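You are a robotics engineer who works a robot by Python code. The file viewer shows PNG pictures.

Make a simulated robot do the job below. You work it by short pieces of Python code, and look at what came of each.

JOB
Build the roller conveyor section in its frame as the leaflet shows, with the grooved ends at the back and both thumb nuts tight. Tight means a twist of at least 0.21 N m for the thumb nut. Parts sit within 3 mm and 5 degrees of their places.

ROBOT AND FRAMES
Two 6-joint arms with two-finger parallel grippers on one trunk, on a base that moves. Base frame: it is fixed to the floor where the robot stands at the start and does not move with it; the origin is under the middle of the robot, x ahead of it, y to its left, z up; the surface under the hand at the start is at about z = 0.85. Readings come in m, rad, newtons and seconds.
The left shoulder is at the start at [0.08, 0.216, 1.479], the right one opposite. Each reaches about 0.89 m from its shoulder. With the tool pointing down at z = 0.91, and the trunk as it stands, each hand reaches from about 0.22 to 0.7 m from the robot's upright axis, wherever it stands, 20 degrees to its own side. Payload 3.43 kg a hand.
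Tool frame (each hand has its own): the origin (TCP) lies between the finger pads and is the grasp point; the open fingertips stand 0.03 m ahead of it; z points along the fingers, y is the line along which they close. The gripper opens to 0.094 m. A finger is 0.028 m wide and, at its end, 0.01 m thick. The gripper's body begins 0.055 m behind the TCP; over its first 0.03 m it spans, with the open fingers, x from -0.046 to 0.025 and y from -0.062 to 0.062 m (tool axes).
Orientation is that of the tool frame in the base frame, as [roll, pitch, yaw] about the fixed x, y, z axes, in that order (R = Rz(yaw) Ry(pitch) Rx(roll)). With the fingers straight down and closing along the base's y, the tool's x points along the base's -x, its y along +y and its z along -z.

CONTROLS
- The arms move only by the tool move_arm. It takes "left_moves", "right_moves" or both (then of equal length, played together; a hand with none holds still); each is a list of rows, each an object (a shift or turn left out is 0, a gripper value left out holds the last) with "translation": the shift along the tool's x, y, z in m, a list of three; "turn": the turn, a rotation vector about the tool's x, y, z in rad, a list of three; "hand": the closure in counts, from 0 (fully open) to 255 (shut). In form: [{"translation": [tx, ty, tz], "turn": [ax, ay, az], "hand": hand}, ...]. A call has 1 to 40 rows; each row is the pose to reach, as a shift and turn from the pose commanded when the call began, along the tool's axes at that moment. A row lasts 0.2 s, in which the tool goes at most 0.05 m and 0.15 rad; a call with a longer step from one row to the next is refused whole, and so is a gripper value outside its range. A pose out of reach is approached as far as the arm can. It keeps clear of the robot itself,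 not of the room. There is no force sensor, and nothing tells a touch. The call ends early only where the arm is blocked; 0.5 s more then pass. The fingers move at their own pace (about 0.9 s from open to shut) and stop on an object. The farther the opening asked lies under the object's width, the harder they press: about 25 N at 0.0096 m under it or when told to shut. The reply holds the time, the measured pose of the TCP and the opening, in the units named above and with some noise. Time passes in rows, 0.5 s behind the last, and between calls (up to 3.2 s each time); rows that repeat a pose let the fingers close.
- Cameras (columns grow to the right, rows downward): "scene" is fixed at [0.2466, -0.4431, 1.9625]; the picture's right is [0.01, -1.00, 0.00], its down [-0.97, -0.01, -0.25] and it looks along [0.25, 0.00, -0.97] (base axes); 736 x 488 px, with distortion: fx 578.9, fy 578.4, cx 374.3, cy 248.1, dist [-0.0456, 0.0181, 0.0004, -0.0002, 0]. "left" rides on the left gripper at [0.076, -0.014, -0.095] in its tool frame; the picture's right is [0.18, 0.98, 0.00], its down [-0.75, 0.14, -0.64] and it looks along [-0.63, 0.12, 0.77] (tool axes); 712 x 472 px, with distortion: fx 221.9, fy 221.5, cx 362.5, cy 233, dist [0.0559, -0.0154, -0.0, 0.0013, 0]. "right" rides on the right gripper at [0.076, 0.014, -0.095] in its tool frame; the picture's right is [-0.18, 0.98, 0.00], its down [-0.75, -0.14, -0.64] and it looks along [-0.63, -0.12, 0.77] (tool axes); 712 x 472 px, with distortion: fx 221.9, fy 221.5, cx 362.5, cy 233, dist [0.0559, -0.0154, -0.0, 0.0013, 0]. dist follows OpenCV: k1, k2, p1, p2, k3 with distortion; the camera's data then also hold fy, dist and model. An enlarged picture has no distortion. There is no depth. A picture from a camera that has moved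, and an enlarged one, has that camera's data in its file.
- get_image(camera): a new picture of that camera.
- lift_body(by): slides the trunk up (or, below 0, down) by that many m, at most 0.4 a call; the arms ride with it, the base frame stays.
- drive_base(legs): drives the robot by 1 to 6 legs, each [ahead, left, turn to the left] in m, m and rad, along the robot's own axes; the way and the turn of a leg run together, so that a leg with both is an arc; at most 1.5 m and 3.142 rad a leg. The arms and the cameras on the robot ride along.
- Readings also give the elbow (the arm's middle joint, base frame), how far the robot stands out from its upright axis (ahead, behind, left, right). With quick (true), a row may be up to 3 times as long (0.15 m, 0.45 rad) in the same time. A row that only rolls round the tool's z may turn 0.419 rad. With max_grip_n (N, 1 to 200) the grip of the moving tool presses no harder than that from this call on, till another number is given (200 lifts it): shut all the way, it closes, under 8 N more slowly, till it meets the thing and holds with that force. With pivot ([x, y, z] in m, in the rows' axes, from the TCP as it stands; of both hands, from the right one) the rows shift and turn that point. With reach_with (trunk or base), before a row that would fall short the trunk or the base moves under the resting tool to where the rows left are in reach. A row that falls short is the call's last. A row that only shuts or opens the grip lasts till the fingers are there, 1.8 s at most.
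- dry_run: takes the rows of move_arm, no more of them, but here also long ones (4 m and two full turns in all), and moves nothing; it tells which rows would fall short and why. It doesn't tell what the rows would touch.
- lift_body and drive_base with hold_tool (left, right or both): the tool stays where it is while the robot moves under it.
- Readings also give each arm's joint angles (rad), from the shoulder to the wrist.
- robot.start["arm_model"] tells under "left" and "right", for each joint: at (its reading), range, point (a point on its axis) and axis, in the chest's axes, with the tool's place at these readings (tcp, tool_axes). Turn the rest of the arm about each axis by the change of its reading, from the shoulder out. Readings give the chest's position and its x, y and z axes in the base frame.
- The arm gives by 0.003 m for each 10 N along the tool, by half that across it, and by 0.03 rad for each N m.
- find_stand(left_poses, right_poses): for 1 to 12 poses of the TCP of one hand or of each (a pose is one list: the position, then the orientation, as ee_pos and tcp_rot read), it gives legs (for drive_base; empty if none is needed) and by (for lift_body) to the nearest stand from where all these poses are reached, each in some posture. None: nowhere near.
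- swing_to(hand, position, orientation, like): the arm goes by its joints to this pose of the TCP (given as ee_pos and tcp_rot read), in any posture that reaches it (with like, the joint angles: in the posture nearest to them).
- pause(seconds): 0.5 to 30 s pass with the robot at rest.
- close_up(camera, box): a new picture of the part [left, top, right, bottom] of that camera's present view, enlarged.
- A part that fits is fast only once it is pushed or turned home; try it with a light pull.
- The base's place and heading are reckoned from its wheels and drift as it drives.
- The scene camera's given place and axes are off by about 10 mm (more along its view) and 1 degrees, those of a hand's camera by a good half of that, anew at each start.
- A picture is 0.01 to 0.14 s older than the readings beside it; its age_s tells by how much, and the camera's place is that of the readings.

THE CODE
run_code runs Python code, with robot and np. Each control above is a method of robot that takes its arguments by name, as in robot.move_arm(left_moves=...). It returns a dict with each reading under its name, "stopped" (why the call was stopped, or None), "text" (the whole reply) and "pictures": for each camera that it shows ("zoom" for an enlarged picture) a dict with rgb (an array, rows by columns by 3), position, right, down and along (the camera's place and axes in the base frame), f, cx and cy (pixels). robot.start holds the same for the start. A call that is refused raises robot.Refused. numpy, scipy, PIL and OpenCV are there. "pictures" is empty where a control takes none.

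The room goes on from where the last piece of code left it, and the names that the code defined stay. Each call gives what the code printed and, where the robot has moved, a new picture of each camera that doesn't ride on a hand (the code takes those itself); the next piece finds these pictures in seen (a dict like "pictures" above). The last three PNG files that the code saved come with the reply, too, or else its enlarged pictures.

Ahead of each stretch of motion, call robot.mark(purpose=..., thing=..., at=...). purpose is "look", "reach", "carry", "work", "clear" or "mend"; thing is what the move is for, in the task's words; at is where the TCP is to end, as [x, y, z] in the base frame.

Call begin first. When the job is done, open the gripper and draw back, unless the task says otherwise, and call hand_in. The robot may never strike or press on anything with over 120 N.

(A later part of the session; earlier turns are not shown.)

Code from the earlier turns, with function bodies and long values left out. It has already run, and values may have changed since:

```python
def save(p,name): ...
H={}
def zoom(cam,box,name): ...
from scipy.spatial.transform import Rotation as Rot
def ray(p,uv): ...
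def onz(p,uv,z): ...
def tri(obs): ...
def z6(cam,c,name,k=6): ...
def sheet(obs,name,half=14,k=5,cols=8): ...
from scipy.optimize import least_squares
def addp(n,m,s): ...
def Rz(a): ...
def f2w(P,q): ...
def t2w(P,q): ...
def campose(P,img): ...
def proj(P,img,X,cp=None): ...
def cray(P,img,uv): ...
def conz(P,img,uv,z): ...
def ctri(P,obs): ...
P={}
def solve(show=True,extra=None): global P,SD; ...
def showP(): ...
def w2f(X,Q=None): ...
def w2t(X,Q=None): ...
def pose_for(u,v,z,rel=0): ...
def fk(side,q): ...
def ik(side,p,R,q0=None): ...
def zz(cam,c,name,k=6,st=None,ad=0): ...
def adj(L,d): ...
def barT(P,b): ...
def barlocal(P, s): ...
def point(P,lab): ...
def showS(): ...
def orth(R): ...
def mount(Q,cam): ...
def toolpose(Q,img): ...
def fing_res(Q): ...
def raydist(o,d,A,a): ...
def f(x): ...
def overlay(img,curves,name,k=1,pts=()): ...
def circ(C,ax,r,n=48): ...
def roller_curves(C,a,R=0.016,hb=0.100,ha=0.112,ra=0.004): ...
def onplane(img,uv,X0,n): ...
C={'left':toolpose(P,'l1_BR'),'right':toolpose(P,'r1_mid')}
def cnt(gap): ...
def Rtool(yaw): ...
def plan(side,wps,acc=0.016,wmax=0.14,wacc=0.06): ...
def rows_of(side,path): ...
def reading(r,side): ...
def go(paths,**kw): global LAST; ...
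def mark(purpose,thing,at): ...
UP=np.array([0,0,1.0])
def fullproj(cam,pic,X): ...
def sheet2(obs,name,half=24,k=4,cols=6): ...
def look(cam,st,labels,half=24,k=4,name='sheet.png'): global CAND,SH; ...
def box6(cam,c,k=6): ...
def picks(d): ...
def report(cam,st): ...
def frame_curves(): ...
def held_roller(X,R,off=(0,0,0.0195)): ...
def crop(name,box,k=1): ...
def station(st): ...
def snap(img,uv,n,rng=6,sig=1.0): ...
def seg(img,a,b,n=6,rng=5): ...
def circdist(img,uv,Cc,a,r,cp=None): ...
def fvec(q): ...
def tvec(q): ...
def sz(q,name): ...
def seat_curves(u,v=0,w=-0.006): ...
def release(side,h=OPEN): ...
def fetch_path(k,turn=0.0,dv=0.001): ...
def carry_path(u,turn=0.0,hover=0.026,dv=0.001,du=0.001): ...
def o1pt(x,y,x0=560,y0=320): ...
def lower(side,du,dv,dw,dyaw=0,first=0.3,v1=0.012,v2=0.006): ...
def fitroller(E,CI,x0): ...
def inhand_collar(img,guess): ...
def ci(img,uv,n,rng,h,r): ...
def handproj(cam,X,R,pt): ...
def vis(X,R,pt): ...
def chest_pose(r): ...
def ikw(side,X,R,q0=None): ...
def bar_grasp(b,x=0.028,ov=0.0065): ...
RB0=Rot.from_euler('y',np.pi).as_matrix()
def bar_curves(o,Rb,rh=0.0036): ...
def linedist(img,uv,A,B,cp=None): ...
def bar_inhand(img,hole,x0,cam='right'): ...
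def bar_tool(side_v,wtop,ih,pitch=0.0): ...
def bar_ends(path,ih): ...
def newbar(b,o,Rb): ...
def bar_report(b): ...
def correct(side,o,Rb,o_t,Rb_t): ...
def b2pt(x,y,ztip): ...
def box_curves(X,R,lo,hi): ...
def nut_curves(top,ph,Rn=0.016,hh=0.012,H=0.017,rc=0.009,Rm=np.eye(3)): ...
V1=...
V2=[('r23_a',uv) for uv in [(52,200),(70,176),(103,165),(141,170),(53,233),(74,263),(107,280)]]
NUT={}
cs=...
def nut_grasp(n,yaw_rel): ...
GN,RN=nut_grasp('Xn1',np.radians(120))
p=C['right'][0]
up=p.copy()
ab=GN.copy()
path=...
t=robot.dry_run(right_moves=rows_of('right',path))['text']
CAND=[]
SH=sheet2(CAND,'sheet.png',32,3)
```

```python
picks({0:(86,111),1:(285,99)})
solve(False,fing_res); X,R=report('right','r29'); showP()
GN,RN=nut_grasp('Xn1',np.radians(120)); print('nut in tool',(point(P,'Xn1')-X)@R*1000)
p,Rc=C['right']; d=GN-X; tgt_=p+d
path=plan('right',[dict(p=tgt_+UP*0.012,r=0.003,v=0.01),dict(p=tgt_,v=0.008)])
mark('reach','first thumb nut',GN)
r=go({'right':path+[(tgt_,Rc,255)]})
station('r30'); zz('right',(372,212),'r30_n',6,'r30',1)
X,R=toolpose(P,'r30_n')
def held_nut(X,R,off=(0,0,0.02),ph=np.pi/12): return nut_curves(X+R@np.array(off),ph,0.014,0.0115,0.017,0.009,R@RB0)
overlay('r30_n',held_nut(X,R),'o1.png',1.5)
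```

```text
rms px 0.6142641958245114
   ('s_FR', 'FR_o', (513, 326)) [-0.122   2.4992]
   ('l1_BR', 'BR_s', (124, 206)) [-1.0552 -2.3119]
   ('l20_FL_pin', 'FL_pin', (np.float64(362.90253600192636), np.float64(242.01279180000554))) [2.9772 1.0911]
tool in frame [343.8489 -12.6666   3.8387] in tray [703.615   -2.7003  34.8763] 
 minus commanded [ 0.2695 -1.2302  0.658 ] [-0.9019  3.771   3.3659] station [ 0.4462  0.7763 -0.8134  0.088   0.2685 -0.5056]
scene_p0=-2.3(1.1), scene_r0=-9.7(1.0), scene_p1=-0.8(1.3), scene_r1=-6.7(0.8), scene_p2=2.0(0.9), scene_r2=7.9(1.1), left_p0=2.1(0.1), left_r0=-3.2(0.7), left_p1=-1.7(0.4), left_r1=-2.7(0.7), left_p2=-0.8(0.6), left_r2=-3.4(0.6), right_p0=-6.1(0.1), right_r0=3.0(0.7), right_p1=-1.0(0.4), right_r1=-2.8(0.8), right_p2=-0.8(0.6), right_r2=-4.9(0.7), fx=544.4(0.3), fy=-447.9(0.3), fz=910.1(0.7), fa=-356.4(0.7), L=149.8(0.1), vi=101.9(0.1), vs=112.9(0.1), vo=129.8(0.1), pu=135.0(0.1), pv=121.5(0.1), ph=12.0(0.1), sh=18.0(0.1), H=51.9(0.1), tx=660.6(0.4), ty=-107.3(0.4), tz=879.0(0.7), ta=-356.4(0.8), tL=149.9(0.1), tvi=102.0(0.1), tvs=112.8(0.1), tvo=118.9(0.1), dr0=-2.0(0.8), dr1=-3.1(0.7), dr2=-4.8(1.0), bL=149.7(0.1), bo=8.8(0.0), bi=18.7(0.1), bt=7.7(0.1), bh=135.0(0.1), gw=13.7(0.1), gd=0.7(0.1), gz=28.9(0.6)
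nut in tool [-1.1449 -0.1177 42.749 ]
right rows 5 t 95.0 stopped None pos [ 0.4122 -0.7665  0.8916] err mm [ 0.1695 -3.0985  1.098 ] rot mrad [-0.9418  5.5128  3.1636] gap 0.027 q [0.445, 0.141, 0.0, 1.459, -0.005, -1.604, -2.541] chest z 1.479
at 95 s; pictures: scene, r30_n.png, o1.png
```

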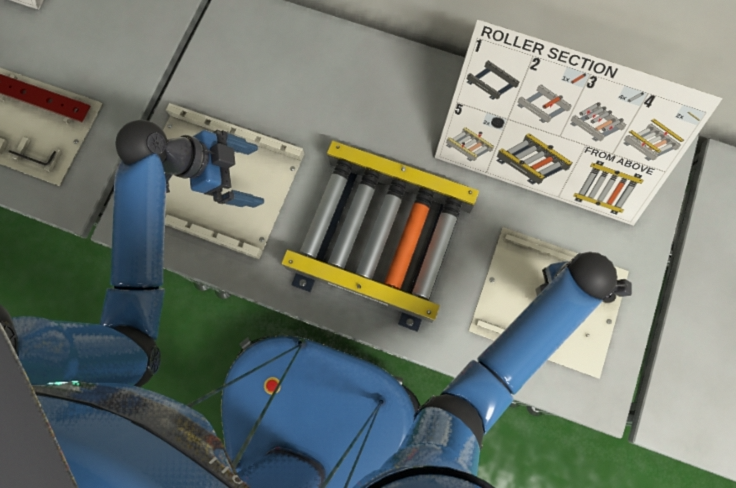

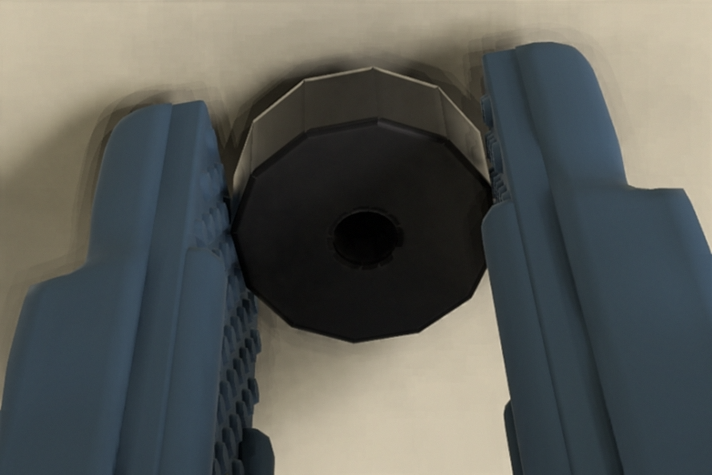

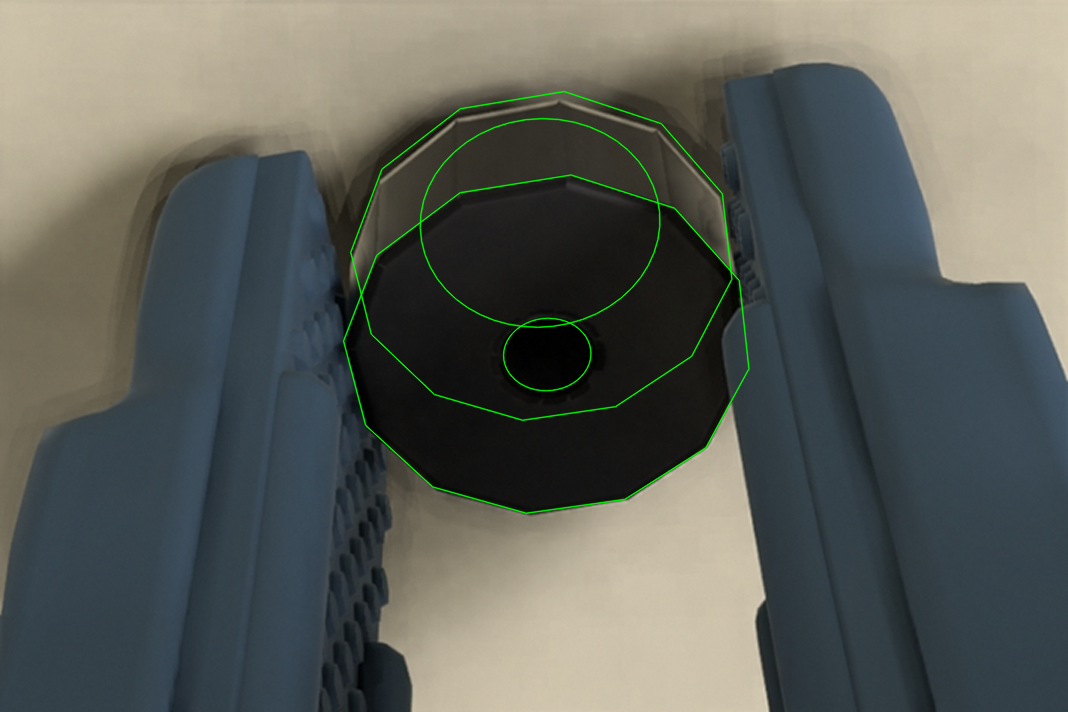

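```python
Hn=f2w(P,(0,P['pv'],0.0595))
p=C['right'][0]; up=p.copy(); up[2]=P['fz']+0.074; ab=Hn.copy(); ab[2]=P['fz']+0.074
path=plan('right',[dict(p=up,r=0.06,rin=0.06,rout=0.06,v=0.035),dict(p=ab,r=0.04,rout=0.012,turn=1.11),dict(p=Hn,v=0.012)])
print(np.array([w2f(p[0]) for p in path]))
t=robot.dry_run(right_moves=rows_of('right',path))['text']; print(t)
if t.startswith('every row'):
    mark('carry','first thumb nut',Hn-UP*0.006)
    r=go({'right':path})
    look('right','r31',['BL_pin','BR_pin','FL_pin','FR_pin','F_stud','BR_ob','BL_ob','B_stud','Xt1','tBR_o','tBR_i'],half=64,k=2,name='sheet_r.png'); CR,SR=CAND,SH
    save(H['r31'],'right31.png')
    zz('left',(335,235),'l31_B',6,'l26',1)
```

```text
[[ 0.3418 -0.014  -0.012 ]
 [ 0.3418 -0.014   0.0107]
 [ 0.3372 -0.0121  0.0436]
 [ 0.3166 -0.004   0.0676]
 [ 0.297   0.0038  0.0734]
 [ 0.259   0.0189  0.074 ]
 [ 0.2174  0.0354  0.074 ]
 [ 0.1758  0.0518  0.074 ]
 [ 0.1342  0.0683  0.074 ]
 [ 0.0927  0.0848  0.074 ]
 [ 0.0549  0.0998  0.074 ]
 [ 0.0294  0.1099  0.0739]
 [ 0.0207  0.1133  0.0732]
 [ 0.011   0.1172  0.0715]
 [ 0.0015  0.121   0.0663]
 [-0.      0.1215  0.0595]]
every row is in reach
right rows 16 t 98.7 stopped None pos [ 0.6571 -0.4903  0.9678] err mm [-1.1854  0.0294 -1.7707] rot mrad [-4.8871  6.6768  6.18  ] gap 0.027 q [-0.326, 0.508, 0.0, 1.159, -0.003, -1.672, -2.882] chest z 1.479
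camera-reading tool minus commanded [-1.9569  0.1014 -0.573 ] [-1.1781  4.9106  5.5256]
at 99 s; pictures: scene, sheet_r.png, right31.png, l31_B.png
```

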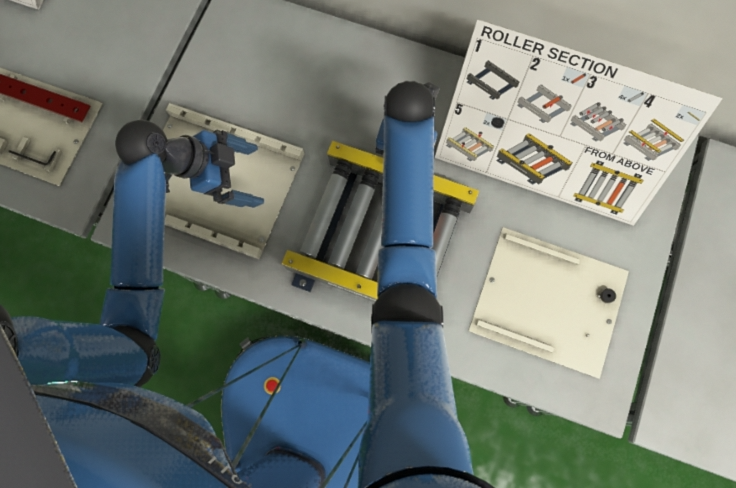

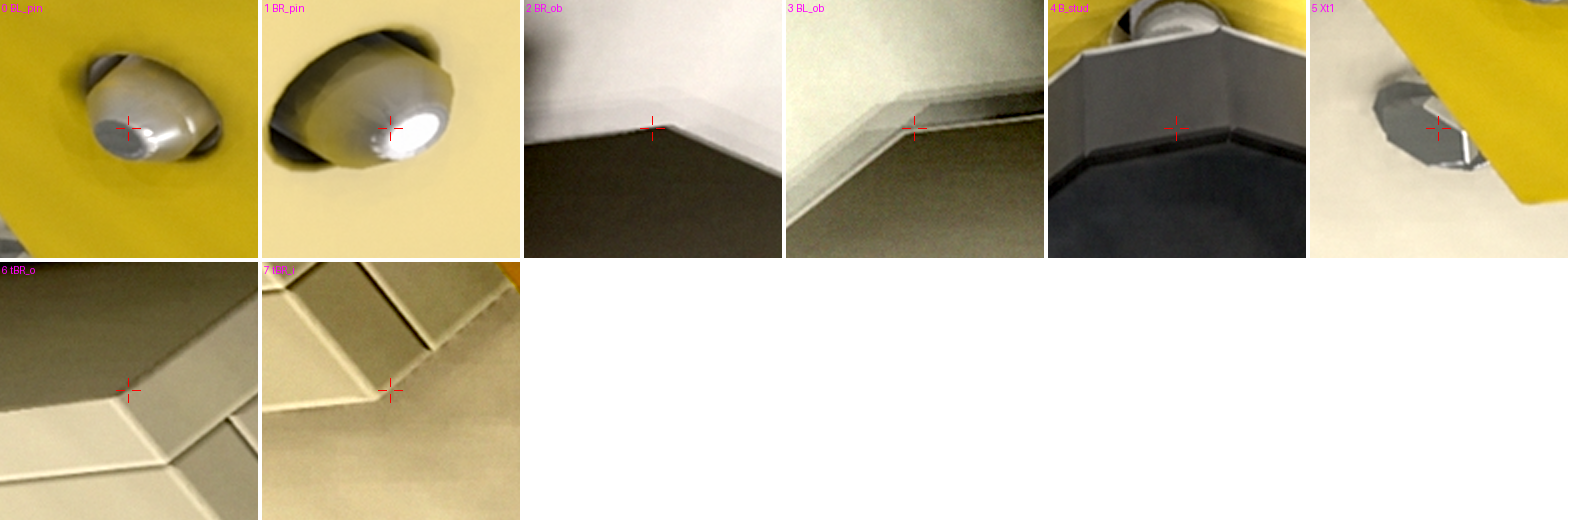

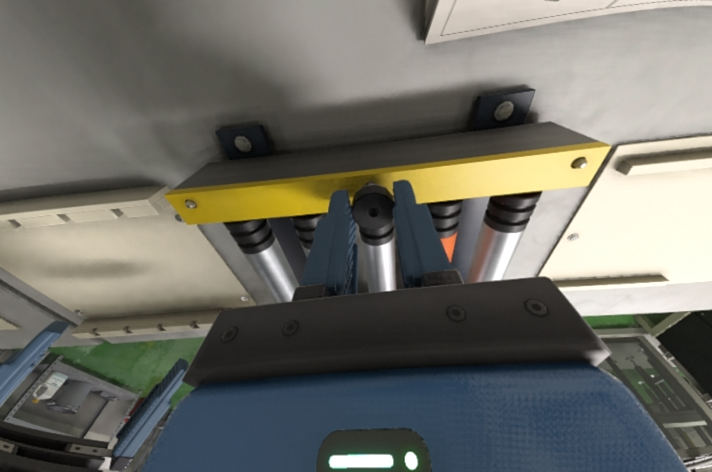

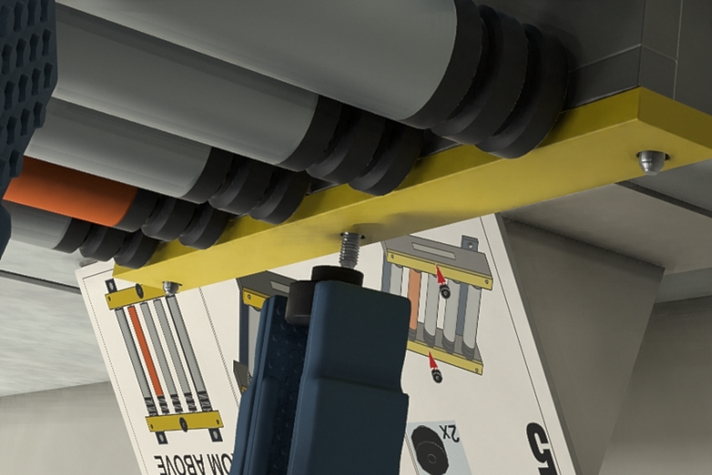

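```python
CAND,SH=CR,SR
picks({0:(118,140),1:(413,136),2:(670,125),3:(906,130),6:(117,396),7:(377,402)})
solve(False,fing_res); X,R=report('right','r31')
zz('right',(372,205),'r31_n',6,'r31',1)
def fit_nut(img,verts,x0=(0,0,0.02,0)):
    X,R=toolpose(P,img); cp=campose(P,img)
    def pts(x):
        c=nut_curves(X+R@x[:3],np.pi/12+x[3],0.0138,0.011,0.017,0.009,R@RB0); return proj(P,img,c[0][:12],cp)
    idx=[np.linalg.norm(pts(np.array(x0))-uv,axis=1).argmin() for uv in verts]
    s=least_squares(lambda x:np.r_[(pts(x)[idx]-verts).ravel(),(x[2]-x0[2])/0.0005],x0,x_scale=0.001); print('nut in hand',s.x*1000,np.abs(s.fun).max()); return s.x
ihn=fit_nut('r30_n',np.array([(378,120),(306,131),(251,174),(245,285),(290,325),(354,342),(420,332),(473,297),(447,141)],float))
N=X+R@ihn[:3]; Nb=N+R[:,2]*0.017; print('nut top',w2f(N)*1000,'bottom',w2f(Nb)*1000,'stud',w2f(point(P,'B_stud'))*1000)
cs=held_nut(X,R,ihn[:3],np.pi/12+ihn[3])+[circ(f2w(P,(0,P['pv'],w)),UP,0.003) for w in(0.0077,0.017)]+[circ(point(P,l),UP,0.0015) for l in['BL_pin','BR_pin']]
overlay('l31_B',cs,'o1.png',3); crop('o1.png',(750,600,1350,1050),2); overlay('r31_n',cs,'o2.png',1.5)
```

```text
rms px 0.6248021804740821
   ('s_FR', 'FR_o', (513, 326)) [-0.1118  2.5359]
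   ('l1_BR', 'BR_s', (124, 206)) [-1.0347 -2.2653]
   ('l20_FL_pin', 'FL_pin', (np.float64(362.90253600192636), np.float64(242.01279180000554))) [3.2767 1.2659]
tool in frame [  0.359  119.5804  57.6443] in tray [360.1558 129.5629  88.6576] 
 minus commanded [-1.9355  0.329  -1.8193] [-0.9672  6.3751  5.2469] station [ 0.0215  0.2258 -1.2553  0.2061  1.4649 -0.2801]
nut in hand [ 0.1373  0.0936 19.5306 18.0517] 1.7060763464394313
nut top [  0.5045 119.6139  38.1136] bottom [  0.5579 119.5182  21.1139] stud [ -0.     121.5223  18.0104]
at 99 s; pictures: r31_n.png, o1.png, o2.png
```

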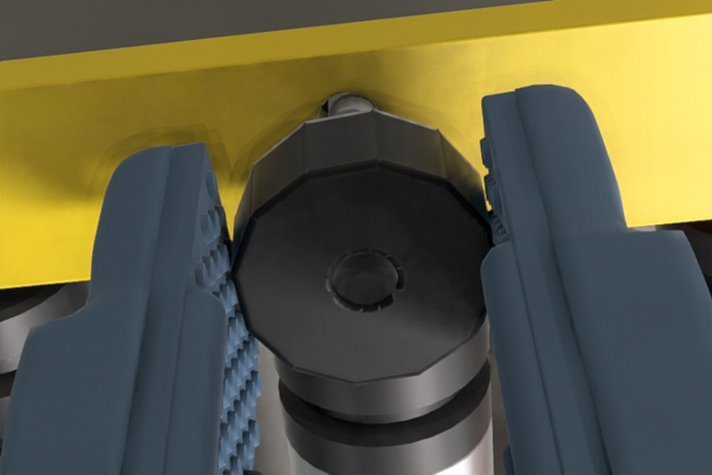

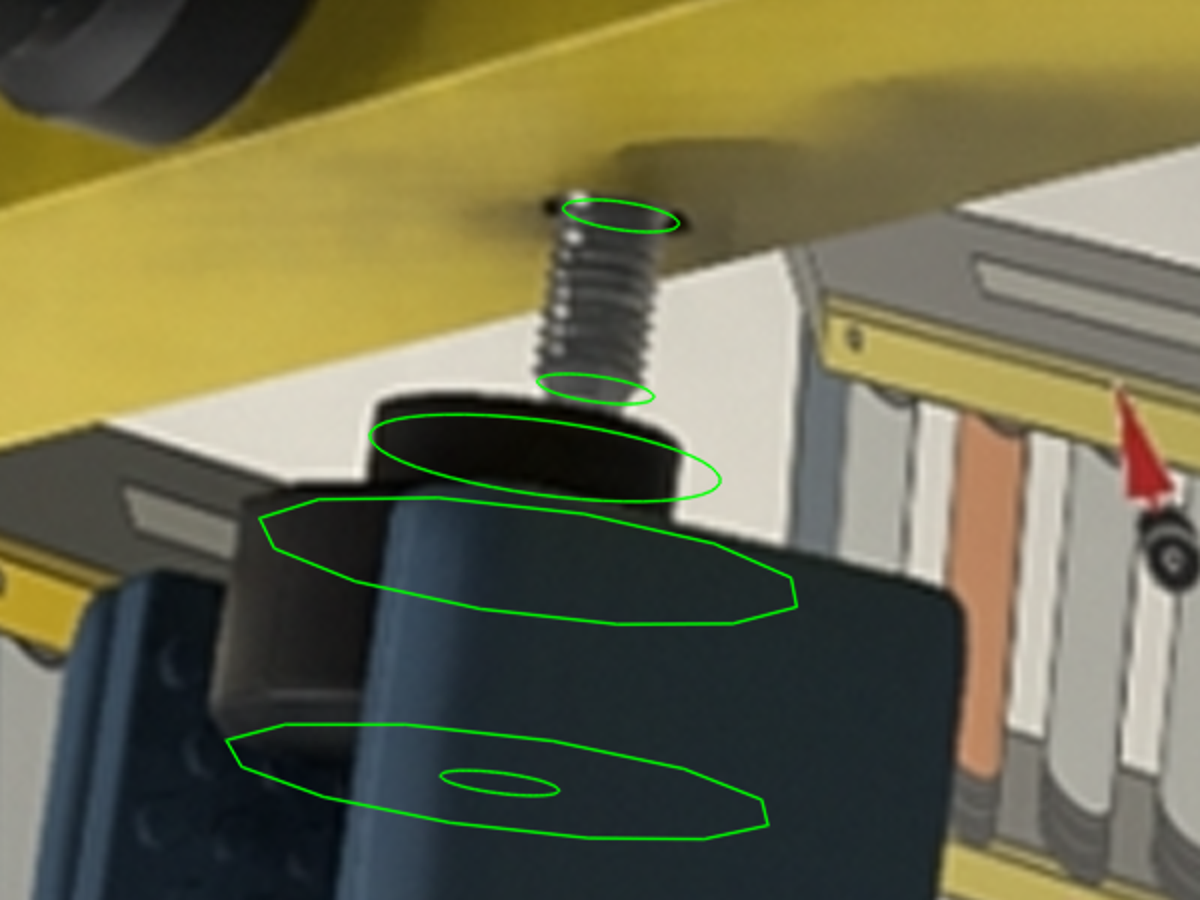

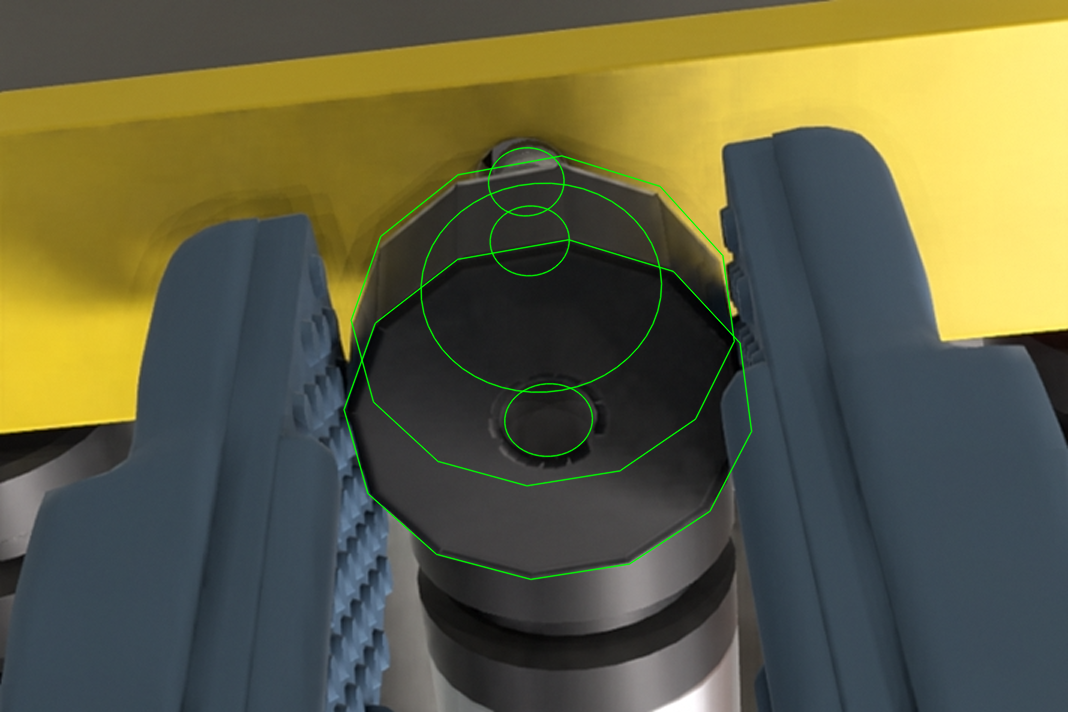

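```python
p,Rc=C['right']
path=[(p+fvec((-0.0004,0.0018,-0.0002)),Rc,255),(p+fvec((-0.0005,0.0025,-0.001)),Rc,255),(p+fvec((-0.0005,0.0025,-0.0028)),Rc,255),(p+fvec((-0.0005,0.0025,-0.0042)),Rc,255)]
mark('carry','first thumb nut',path[-1][0])
r=go({'right':path})
look('right','r32',['BL_pin','BR_pin','BR_ob','BL_ob','tBR_o','tBR_i'],half=48,k=2,name='sheet_r.png')
def side_view(name,sv=1,k=3):
    c=(335,235) if sv==1 else tuple(fullproj('left',H['l26'],f2w(P,(0,-P['pv'],0.02))))
    zz('left',c,name,6,'l26',1)
    cs=[circ(f2w(P,(0,sv*P['pv'],w)),UP,r_) for w,r_ in((0.0077,0.003),(0.0077,0.008),(0.017,0.003))]
    overlay(name,cs,name+'.png',k); uv=proj(P,name,f2w(P,(0,sv*P['pv'],0.018)))*k
    hw,hh=(300,225) if sv==1 else (450,337)
    crop(name+'.png',(int(uv[0]-hw),int(uv[1]-hh),int(uv[0]+hw),int(uv[1]+hh)),2 if sv==1 else 1)
side_view('l32_B'); zz('right',(372,205),'r32_n',6,'r32',1)
```

```text
right rows 4 t 99.7 stopped None pos [ 0.6603 -0.4909  0.9641] err mm [-0.5027 -0.1669 -1.2707] rot mrad [-4.8871  6.6768  6.18  ] gap 0.027 q [-0.326, 0.518, 0.0, 1.129, -0.003, -1.653, -2.882] chest z 1.479
camera-reading tool minus commanded [-0.7641  0.9908 -1.2489] [-1.6695  5.5113  3.6111]
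at 100 s; pictures: scene, sheet_r.png, l32_B.png, r32_n.png
```

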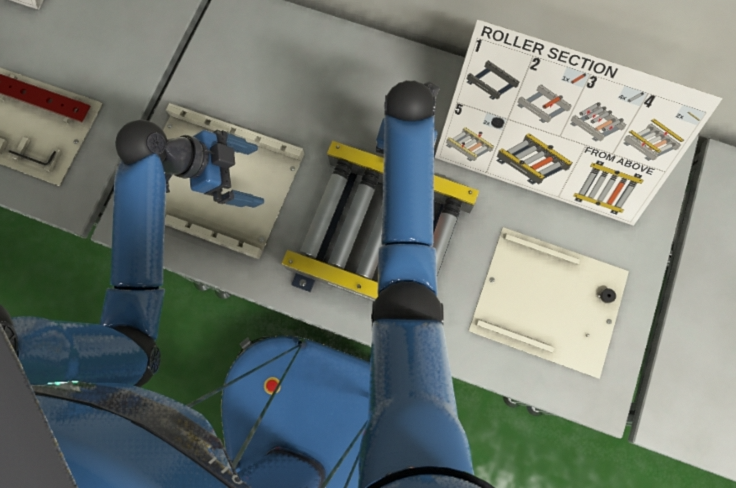

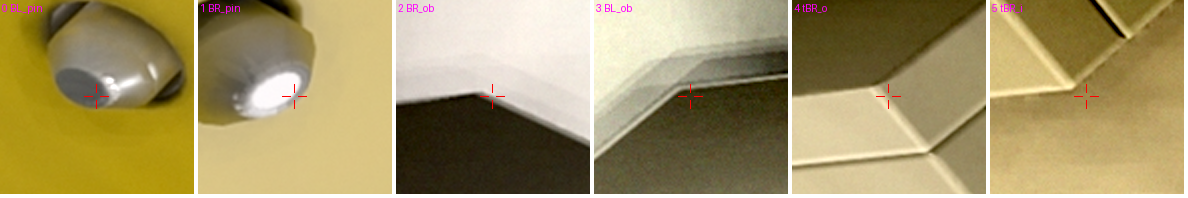

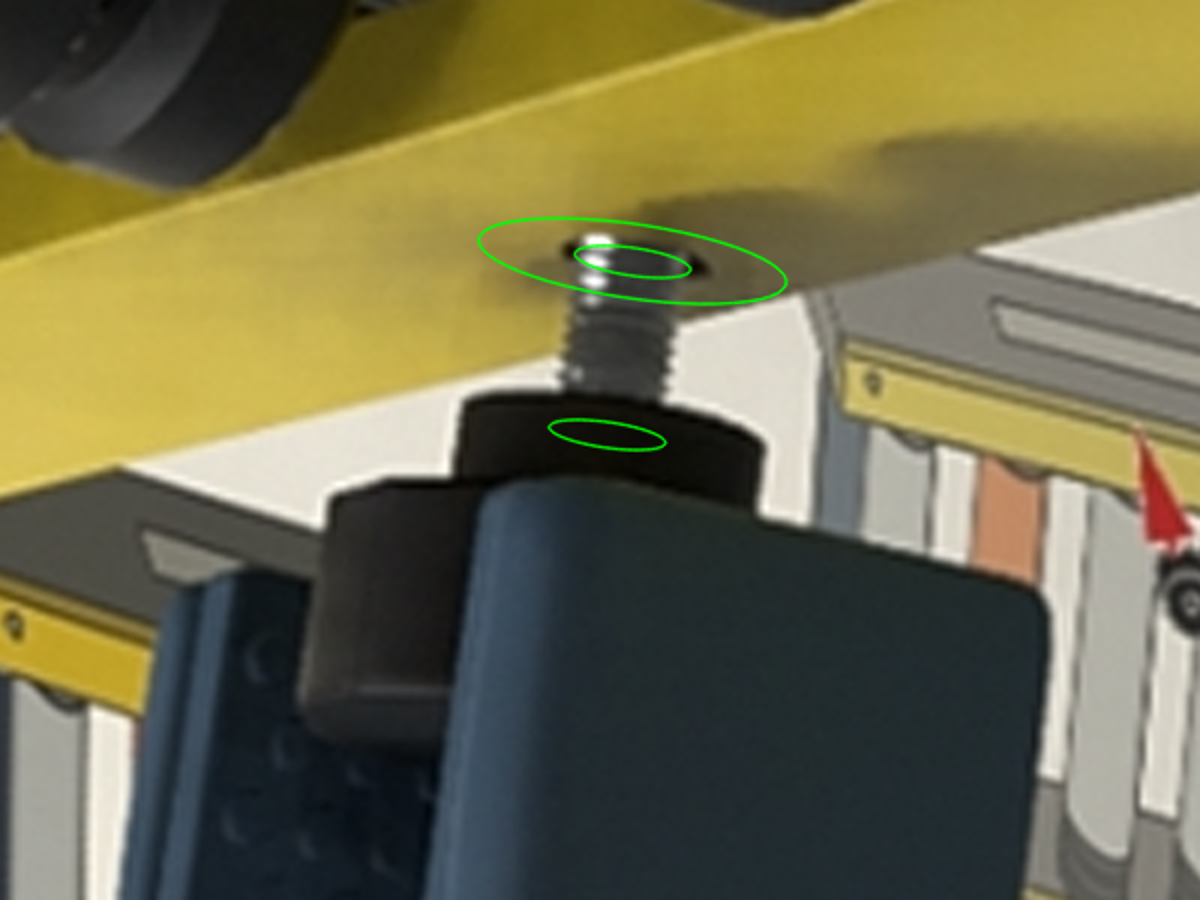

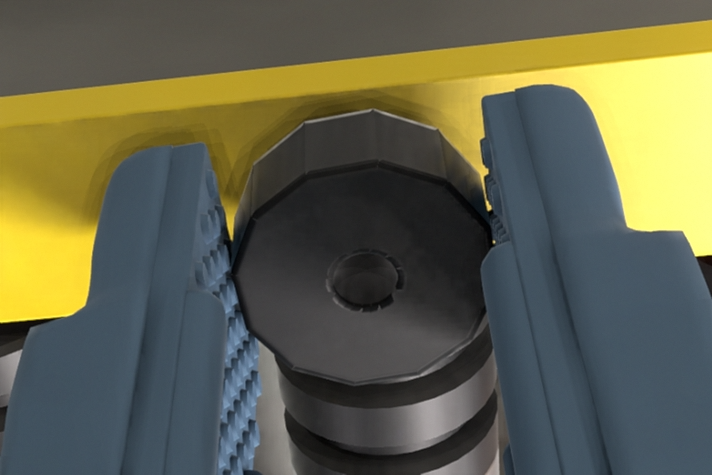

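```python
picks({0:(80,88),1:(272,91),2:(482,92),3:(679,88),4:(873,86),5:(1074,89)})
solve(False,fing_res); X,R=report('right','r32')
def roll_steps(tot,step=0.41):
    n=int(np.ceil(abs(tot)/step+1.0)); w=np.ones(n); w[0]=w[-1]=0.5; w=w/w.sum()*tot
    return np.cumsum(w)
def roll(tot,hand,dz0=0.0,step=0.41):
    p,R=C['right']; p1=p+UP*dz0; out=[]
    if dz0: out.append((p1,R,hand))
    return out+[(p1,R@Rz(a),hand) for a in roll_steps(tot,step)]
path=roll(np.radians(330),255,-0.0007)
t=robot.dry_run(right_moves=rows_of('right',path))['text']; print(t)
if t.startswith('every row'):
    mark('work','first thumb nut',path[-1][0])
    r=go({'right':path})
    side_view('l33_B'); zz('right',(372,205),'r33_n',6,'r32',1)
```

```text
rms px 0.6281975086412935
   ('s_FR', 'FR_o', (513, 326)) [-0.1079  2.543 ]
   ('l1_BR', 'BR_s', (124, 206)) [-1.0392 -2.2512]
   ('l20_FL_pin', 'FL_pin', (np.float64(362.90253600192636), np.float64(242.01279180000554))) [3.3803 1.3064]
tool in frame [ -0.2011 122.584   54.2928] in tray [359.6412 132.5481  85.3042] 
 minus commanded [-1.3986  0.2605 -0.9638] [-1.037   6.0076  4.4436] station [-0.6382 -0.7243  0.2843  0.6339  0.4981  0.8304]
right hand would fall short: row 10, 11, 12, 13, 14, 15, 16, 17 (row 10: joint 6 at its end (1 is at the shoulder); short by 0.001 m and 2.897 rad; another posture of the arm reaches the last pose; with reach_with the robot looks for a place from which the rows are in reach)
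at 100 s; pictures: scene
```

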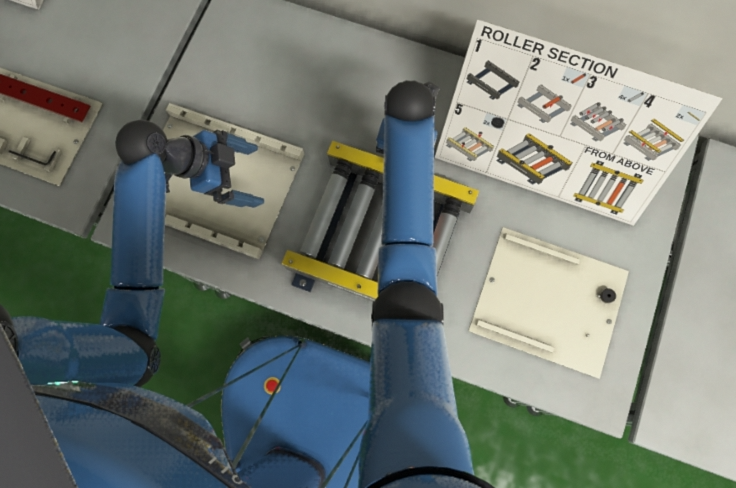

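```python
def rows_of(side,path):
    p0,R0=C[side]; out=[]; prev=np.zeros(3)
    for p,R,h in path:
        rv=Rot.from_matrix(R0.T@R).as_rotvec(); a=np.linalg.norm(rv)
        if a>1e-6: rv=min([rv/a*(a+2*np.pi*k) for k in(-1,0,1)],key=lambda q:np.linalg.norm(q-prev))
        prev=rv; tr=R0.T@(p-p0)
        out.append(dict(translation=[float(round(x,7)) for x in tr],turn=[float(round(x,7)) for x in rv],hand=int(h)))
    return out
path=roll(np.radians(330),255,-0.0007)
t=robot.dry_run(right_moves=rows_of('right',path))['text']; print(t)
if t.startswith('every row'):
    mark('work','first thumb nut',path[-1][0])
    r=go({'right':path})
    side_view('l33_B'); zz('right',(372,205),'r33_n',6,'r32',1)
```

```text
every row is in reach
right rows 17 t 103.5 stopped None pos [ 0.6599 -0.4905  0.9635] err mm [-0.9027  0.2331 -1.1707] rot mrad [1.0862 2.3145 6.5632] gap 0.027 q [-0.323, 0.517, 0.0, 1.129, 0.0, -1.649, 2.875] chest z 1.479
at 103 s; pictures: scene, l33_B.png, r33_n.png
```

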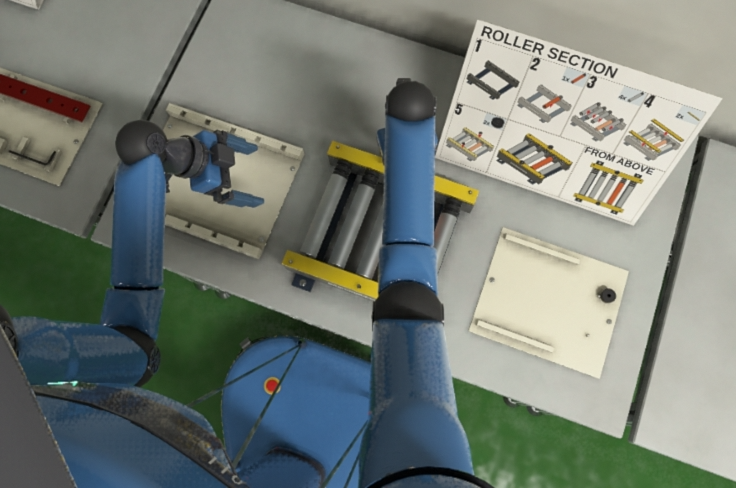

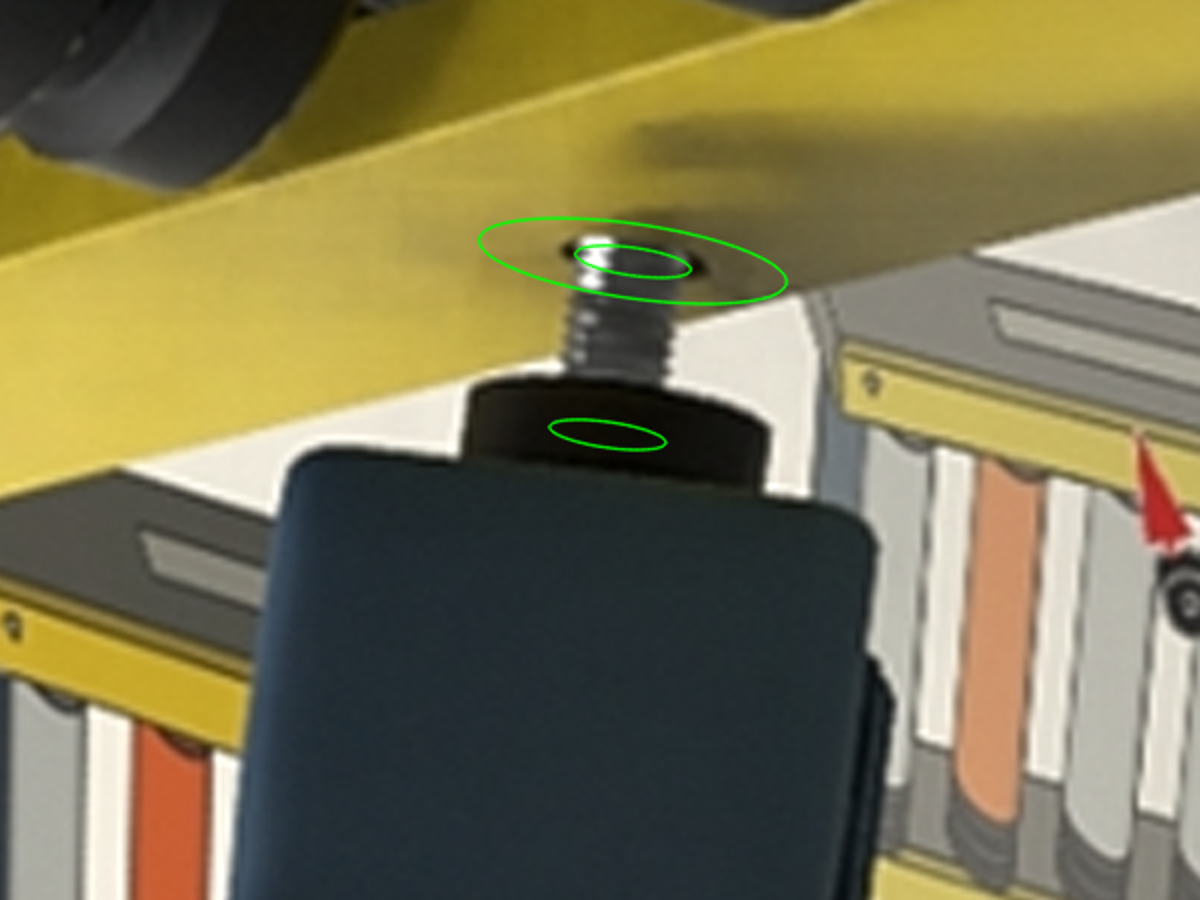

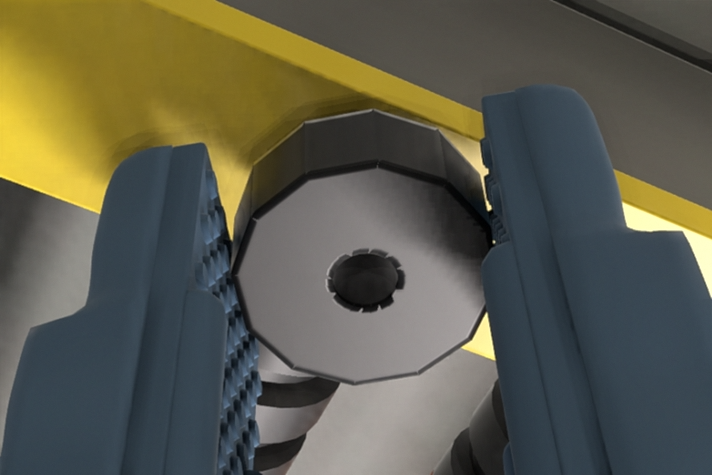

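```python
HO=cnt(0.036)
mark('work','first thumb nut',C['right'][0])
r=go({'right':release('right',HO)})
side_view('l34_B'); zz('right',(372,205),'r34_n',6,'r32',1)
```

```text
right rows 1 t 104.2 stopped None pos [ 0.6602 -0.4905  0.9637] err mm [-0.6027  0.2331 -0.9707] rot mrad [-2.2352  2.5574 -0.4328] gap 0.0357 q [-0.323, 0.517, 0.0, 1.129, 0.0, -1.649, 2.882] chest z 1.479
at 104 s; pictures: scene, l34_B.png, r34_n.png
```

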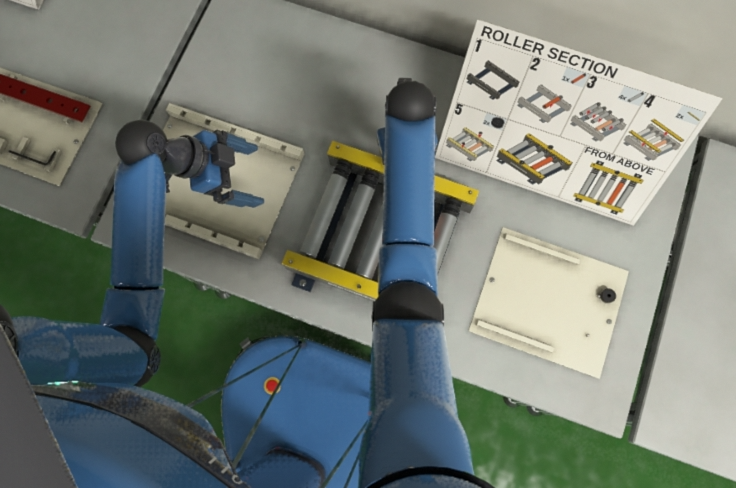

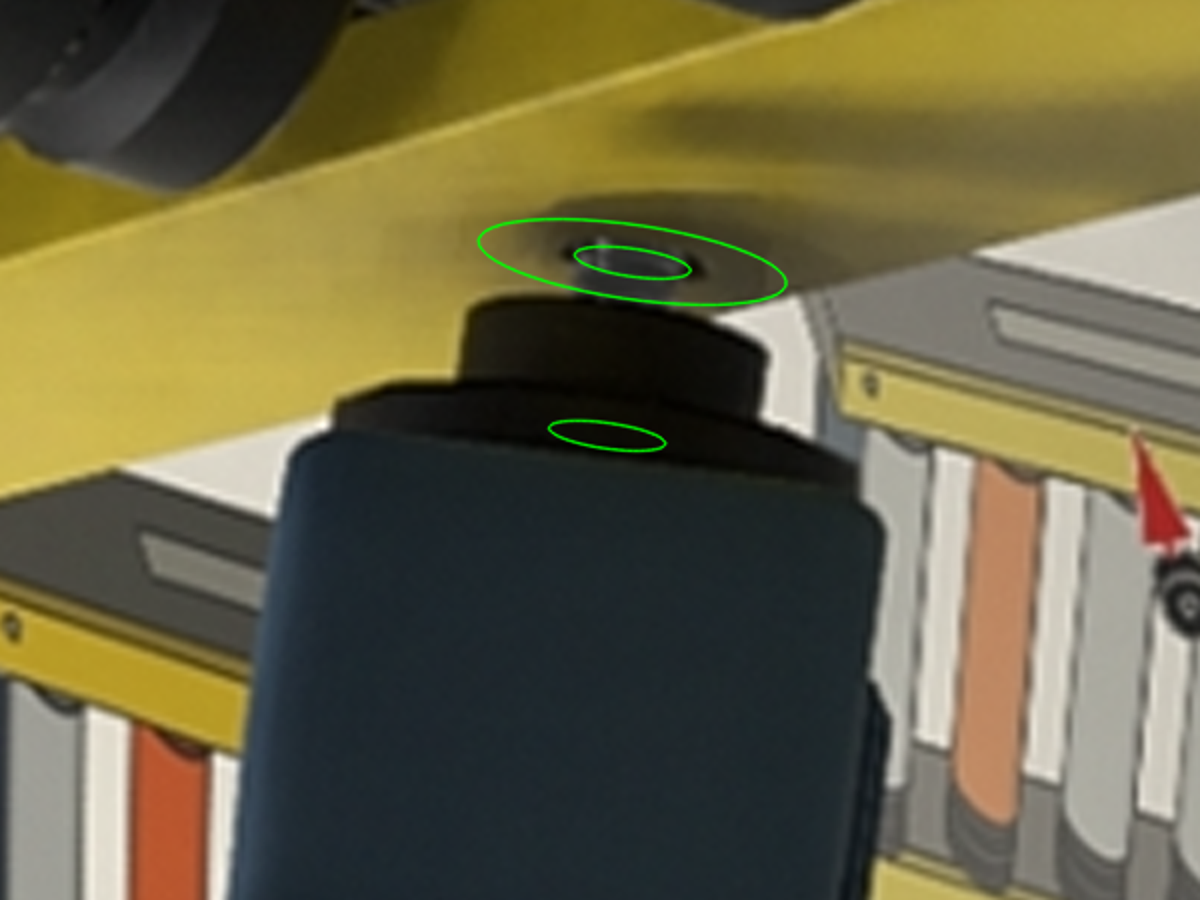

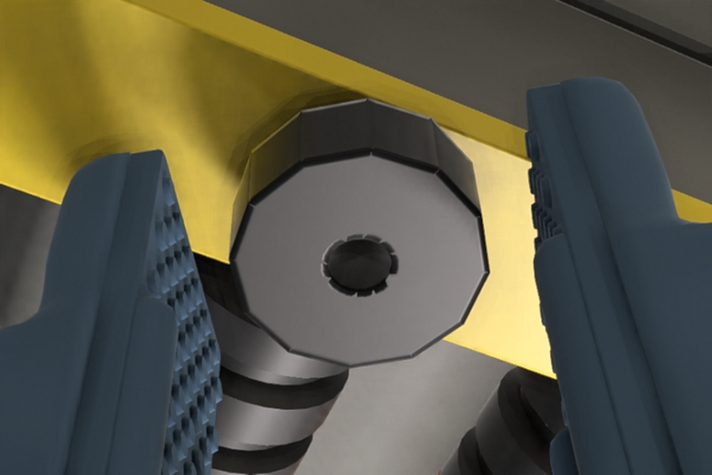

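```python
path=roll(-np.radians(330),HO)
p,Rc,_=path[-1]; path+=[(p+fvec((0,-0.0005,-0.0042)),Rc,HO)]
mark('work','first thumb nut',path[-1][0])
r=go({'right':path})
look('right','r35',['BL_pin','BR_pin','BR_ob','BL_ob','tBR_o','tBR_i'],half=48,k=2,name='sheet_r.png')
side_view('l35_B'); zz('right',(372,205),'r35_n',6,'r35',1)
```

```text
right rows 17 t 108.0 stopped None pos [ 0.6607 -0.4909  0.9604] err mm [ 0.3658 -0.3414 -0.0707] rot mrad [-2.4843  0.7416  6.1636] gap 0.0357 q [-0.325, 0.513, 0.0, 1.124, -0.003, -1.639, -2.882] chest z 1.479
camera-reading tool minus commanded [-0.8414 -1.0621 -0.0444] [-2.0134 -0.0422  2.8314]
at 108 s; pictures: scene, sheet_r.png, l35_B.png, r35_n.png
```

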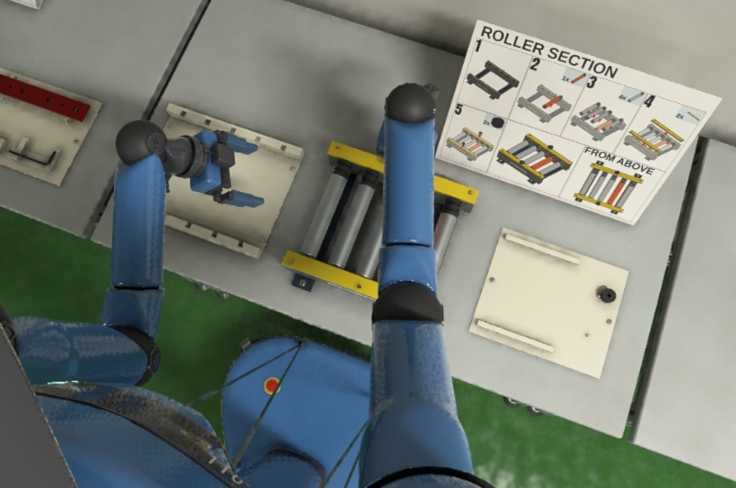

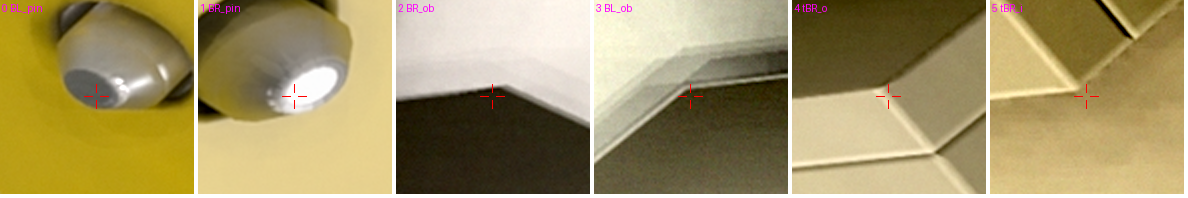

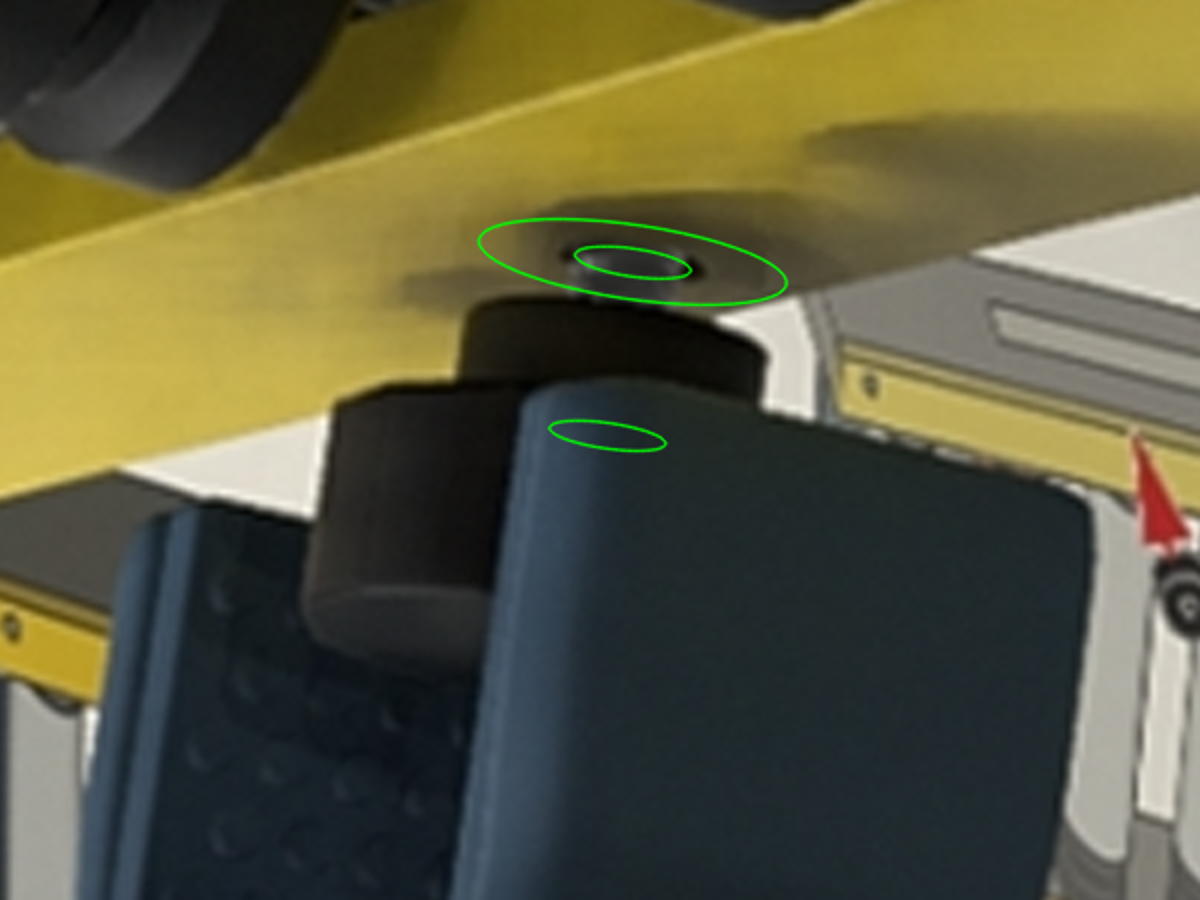

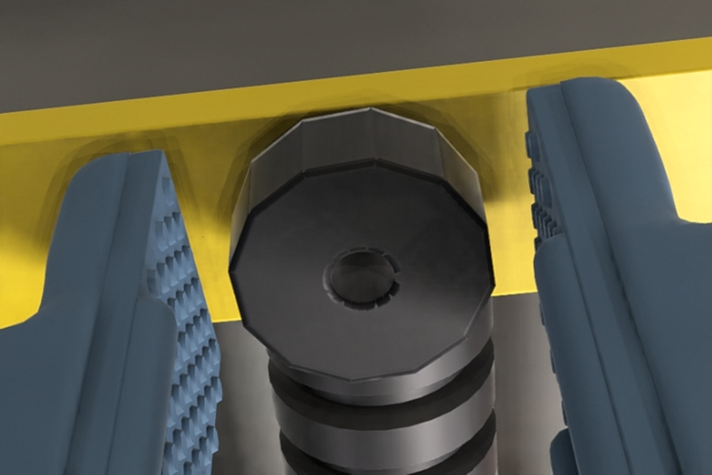

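```python
picks({0:(89,89),1:(308,88),2:(503,86),3:(686,88),4:(878,88),5:(1081,91)})
solve(False,fing_res); X,R=report('right','r35')
ihn=fit_nut('r35_n',np.array([(374,161),(302,171),(248,214),(229,271),(242,326),(286,365),(351,381),(417,371),(469,337),(494,285),(444,181)],float),(0,0,0.0205,0))
print(w2f(X+R@ihn[:3])*1000,'axis at the stud',w2f(X+R[:,2]*0.035)*1000)
```

```text
rms px 0.6267116210083319
   ('s_FR', 'FR_o', (513, 326)) [-0.1087  2.5491]
   ('l1_BR', 'BR_s', (124, 206)) [-1.0314 -2.2397]
   ('l20_FL_pin', 'FL_pin', (np.float64(362.90253600192636), np.float64(242.01279180000554))) [3.4393 1.3411]
tool in frame [  0.695  122.4452  50.0718] in tray [360.5556 132.3959  81.0791] 
 minus commanded [-1.3277 -0.7361 -0.3069] [-1.6346  0.4889  3.1639] station [-0.488   0.3285 -0.2645  0.3781  0.5319  0.3319]
nut in hand [-0.0197 -0.2573 20.1698 18.4585] 2.548390715915559
[  0.4739 122.4107  29.9015] axis at the stud [  0.7546 122.4492  15.0718]
at 108 s; pictures: none, as the robot has not moved
```

```python
p,Rc=C['right']; p1=p+fvec((-0.0005,-0.0006,0)); p2=p1-UP*0.0016
path=[(p1,Rc,HO),(p1,Rc,255),(p2,Rc,255)]+[(p2,Rc@Rz(a),255) for a in roll_steps(np.radians(330))]
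mark('work','first thumb nut',p2)
r=go({'right':path})
side_view('l36_B'); zz('right',(372,205),'r36_n',6,'r35',1)
```

```text
right rows 19 t 112.5 stopped None pos [ 0.6589 -0.4909  0.9593] err mm [-1.0463 -1.0193  0.4293] rot mrad [-1.0446  6.947   6.5627] gap 0.0261 q [-0.325, 0.518, 0.0, 1.112, 0.0, -1.637, 2.875] chest z 1.479
at 112 s; pictures: scene, l36_B.png, r36_n.png
```

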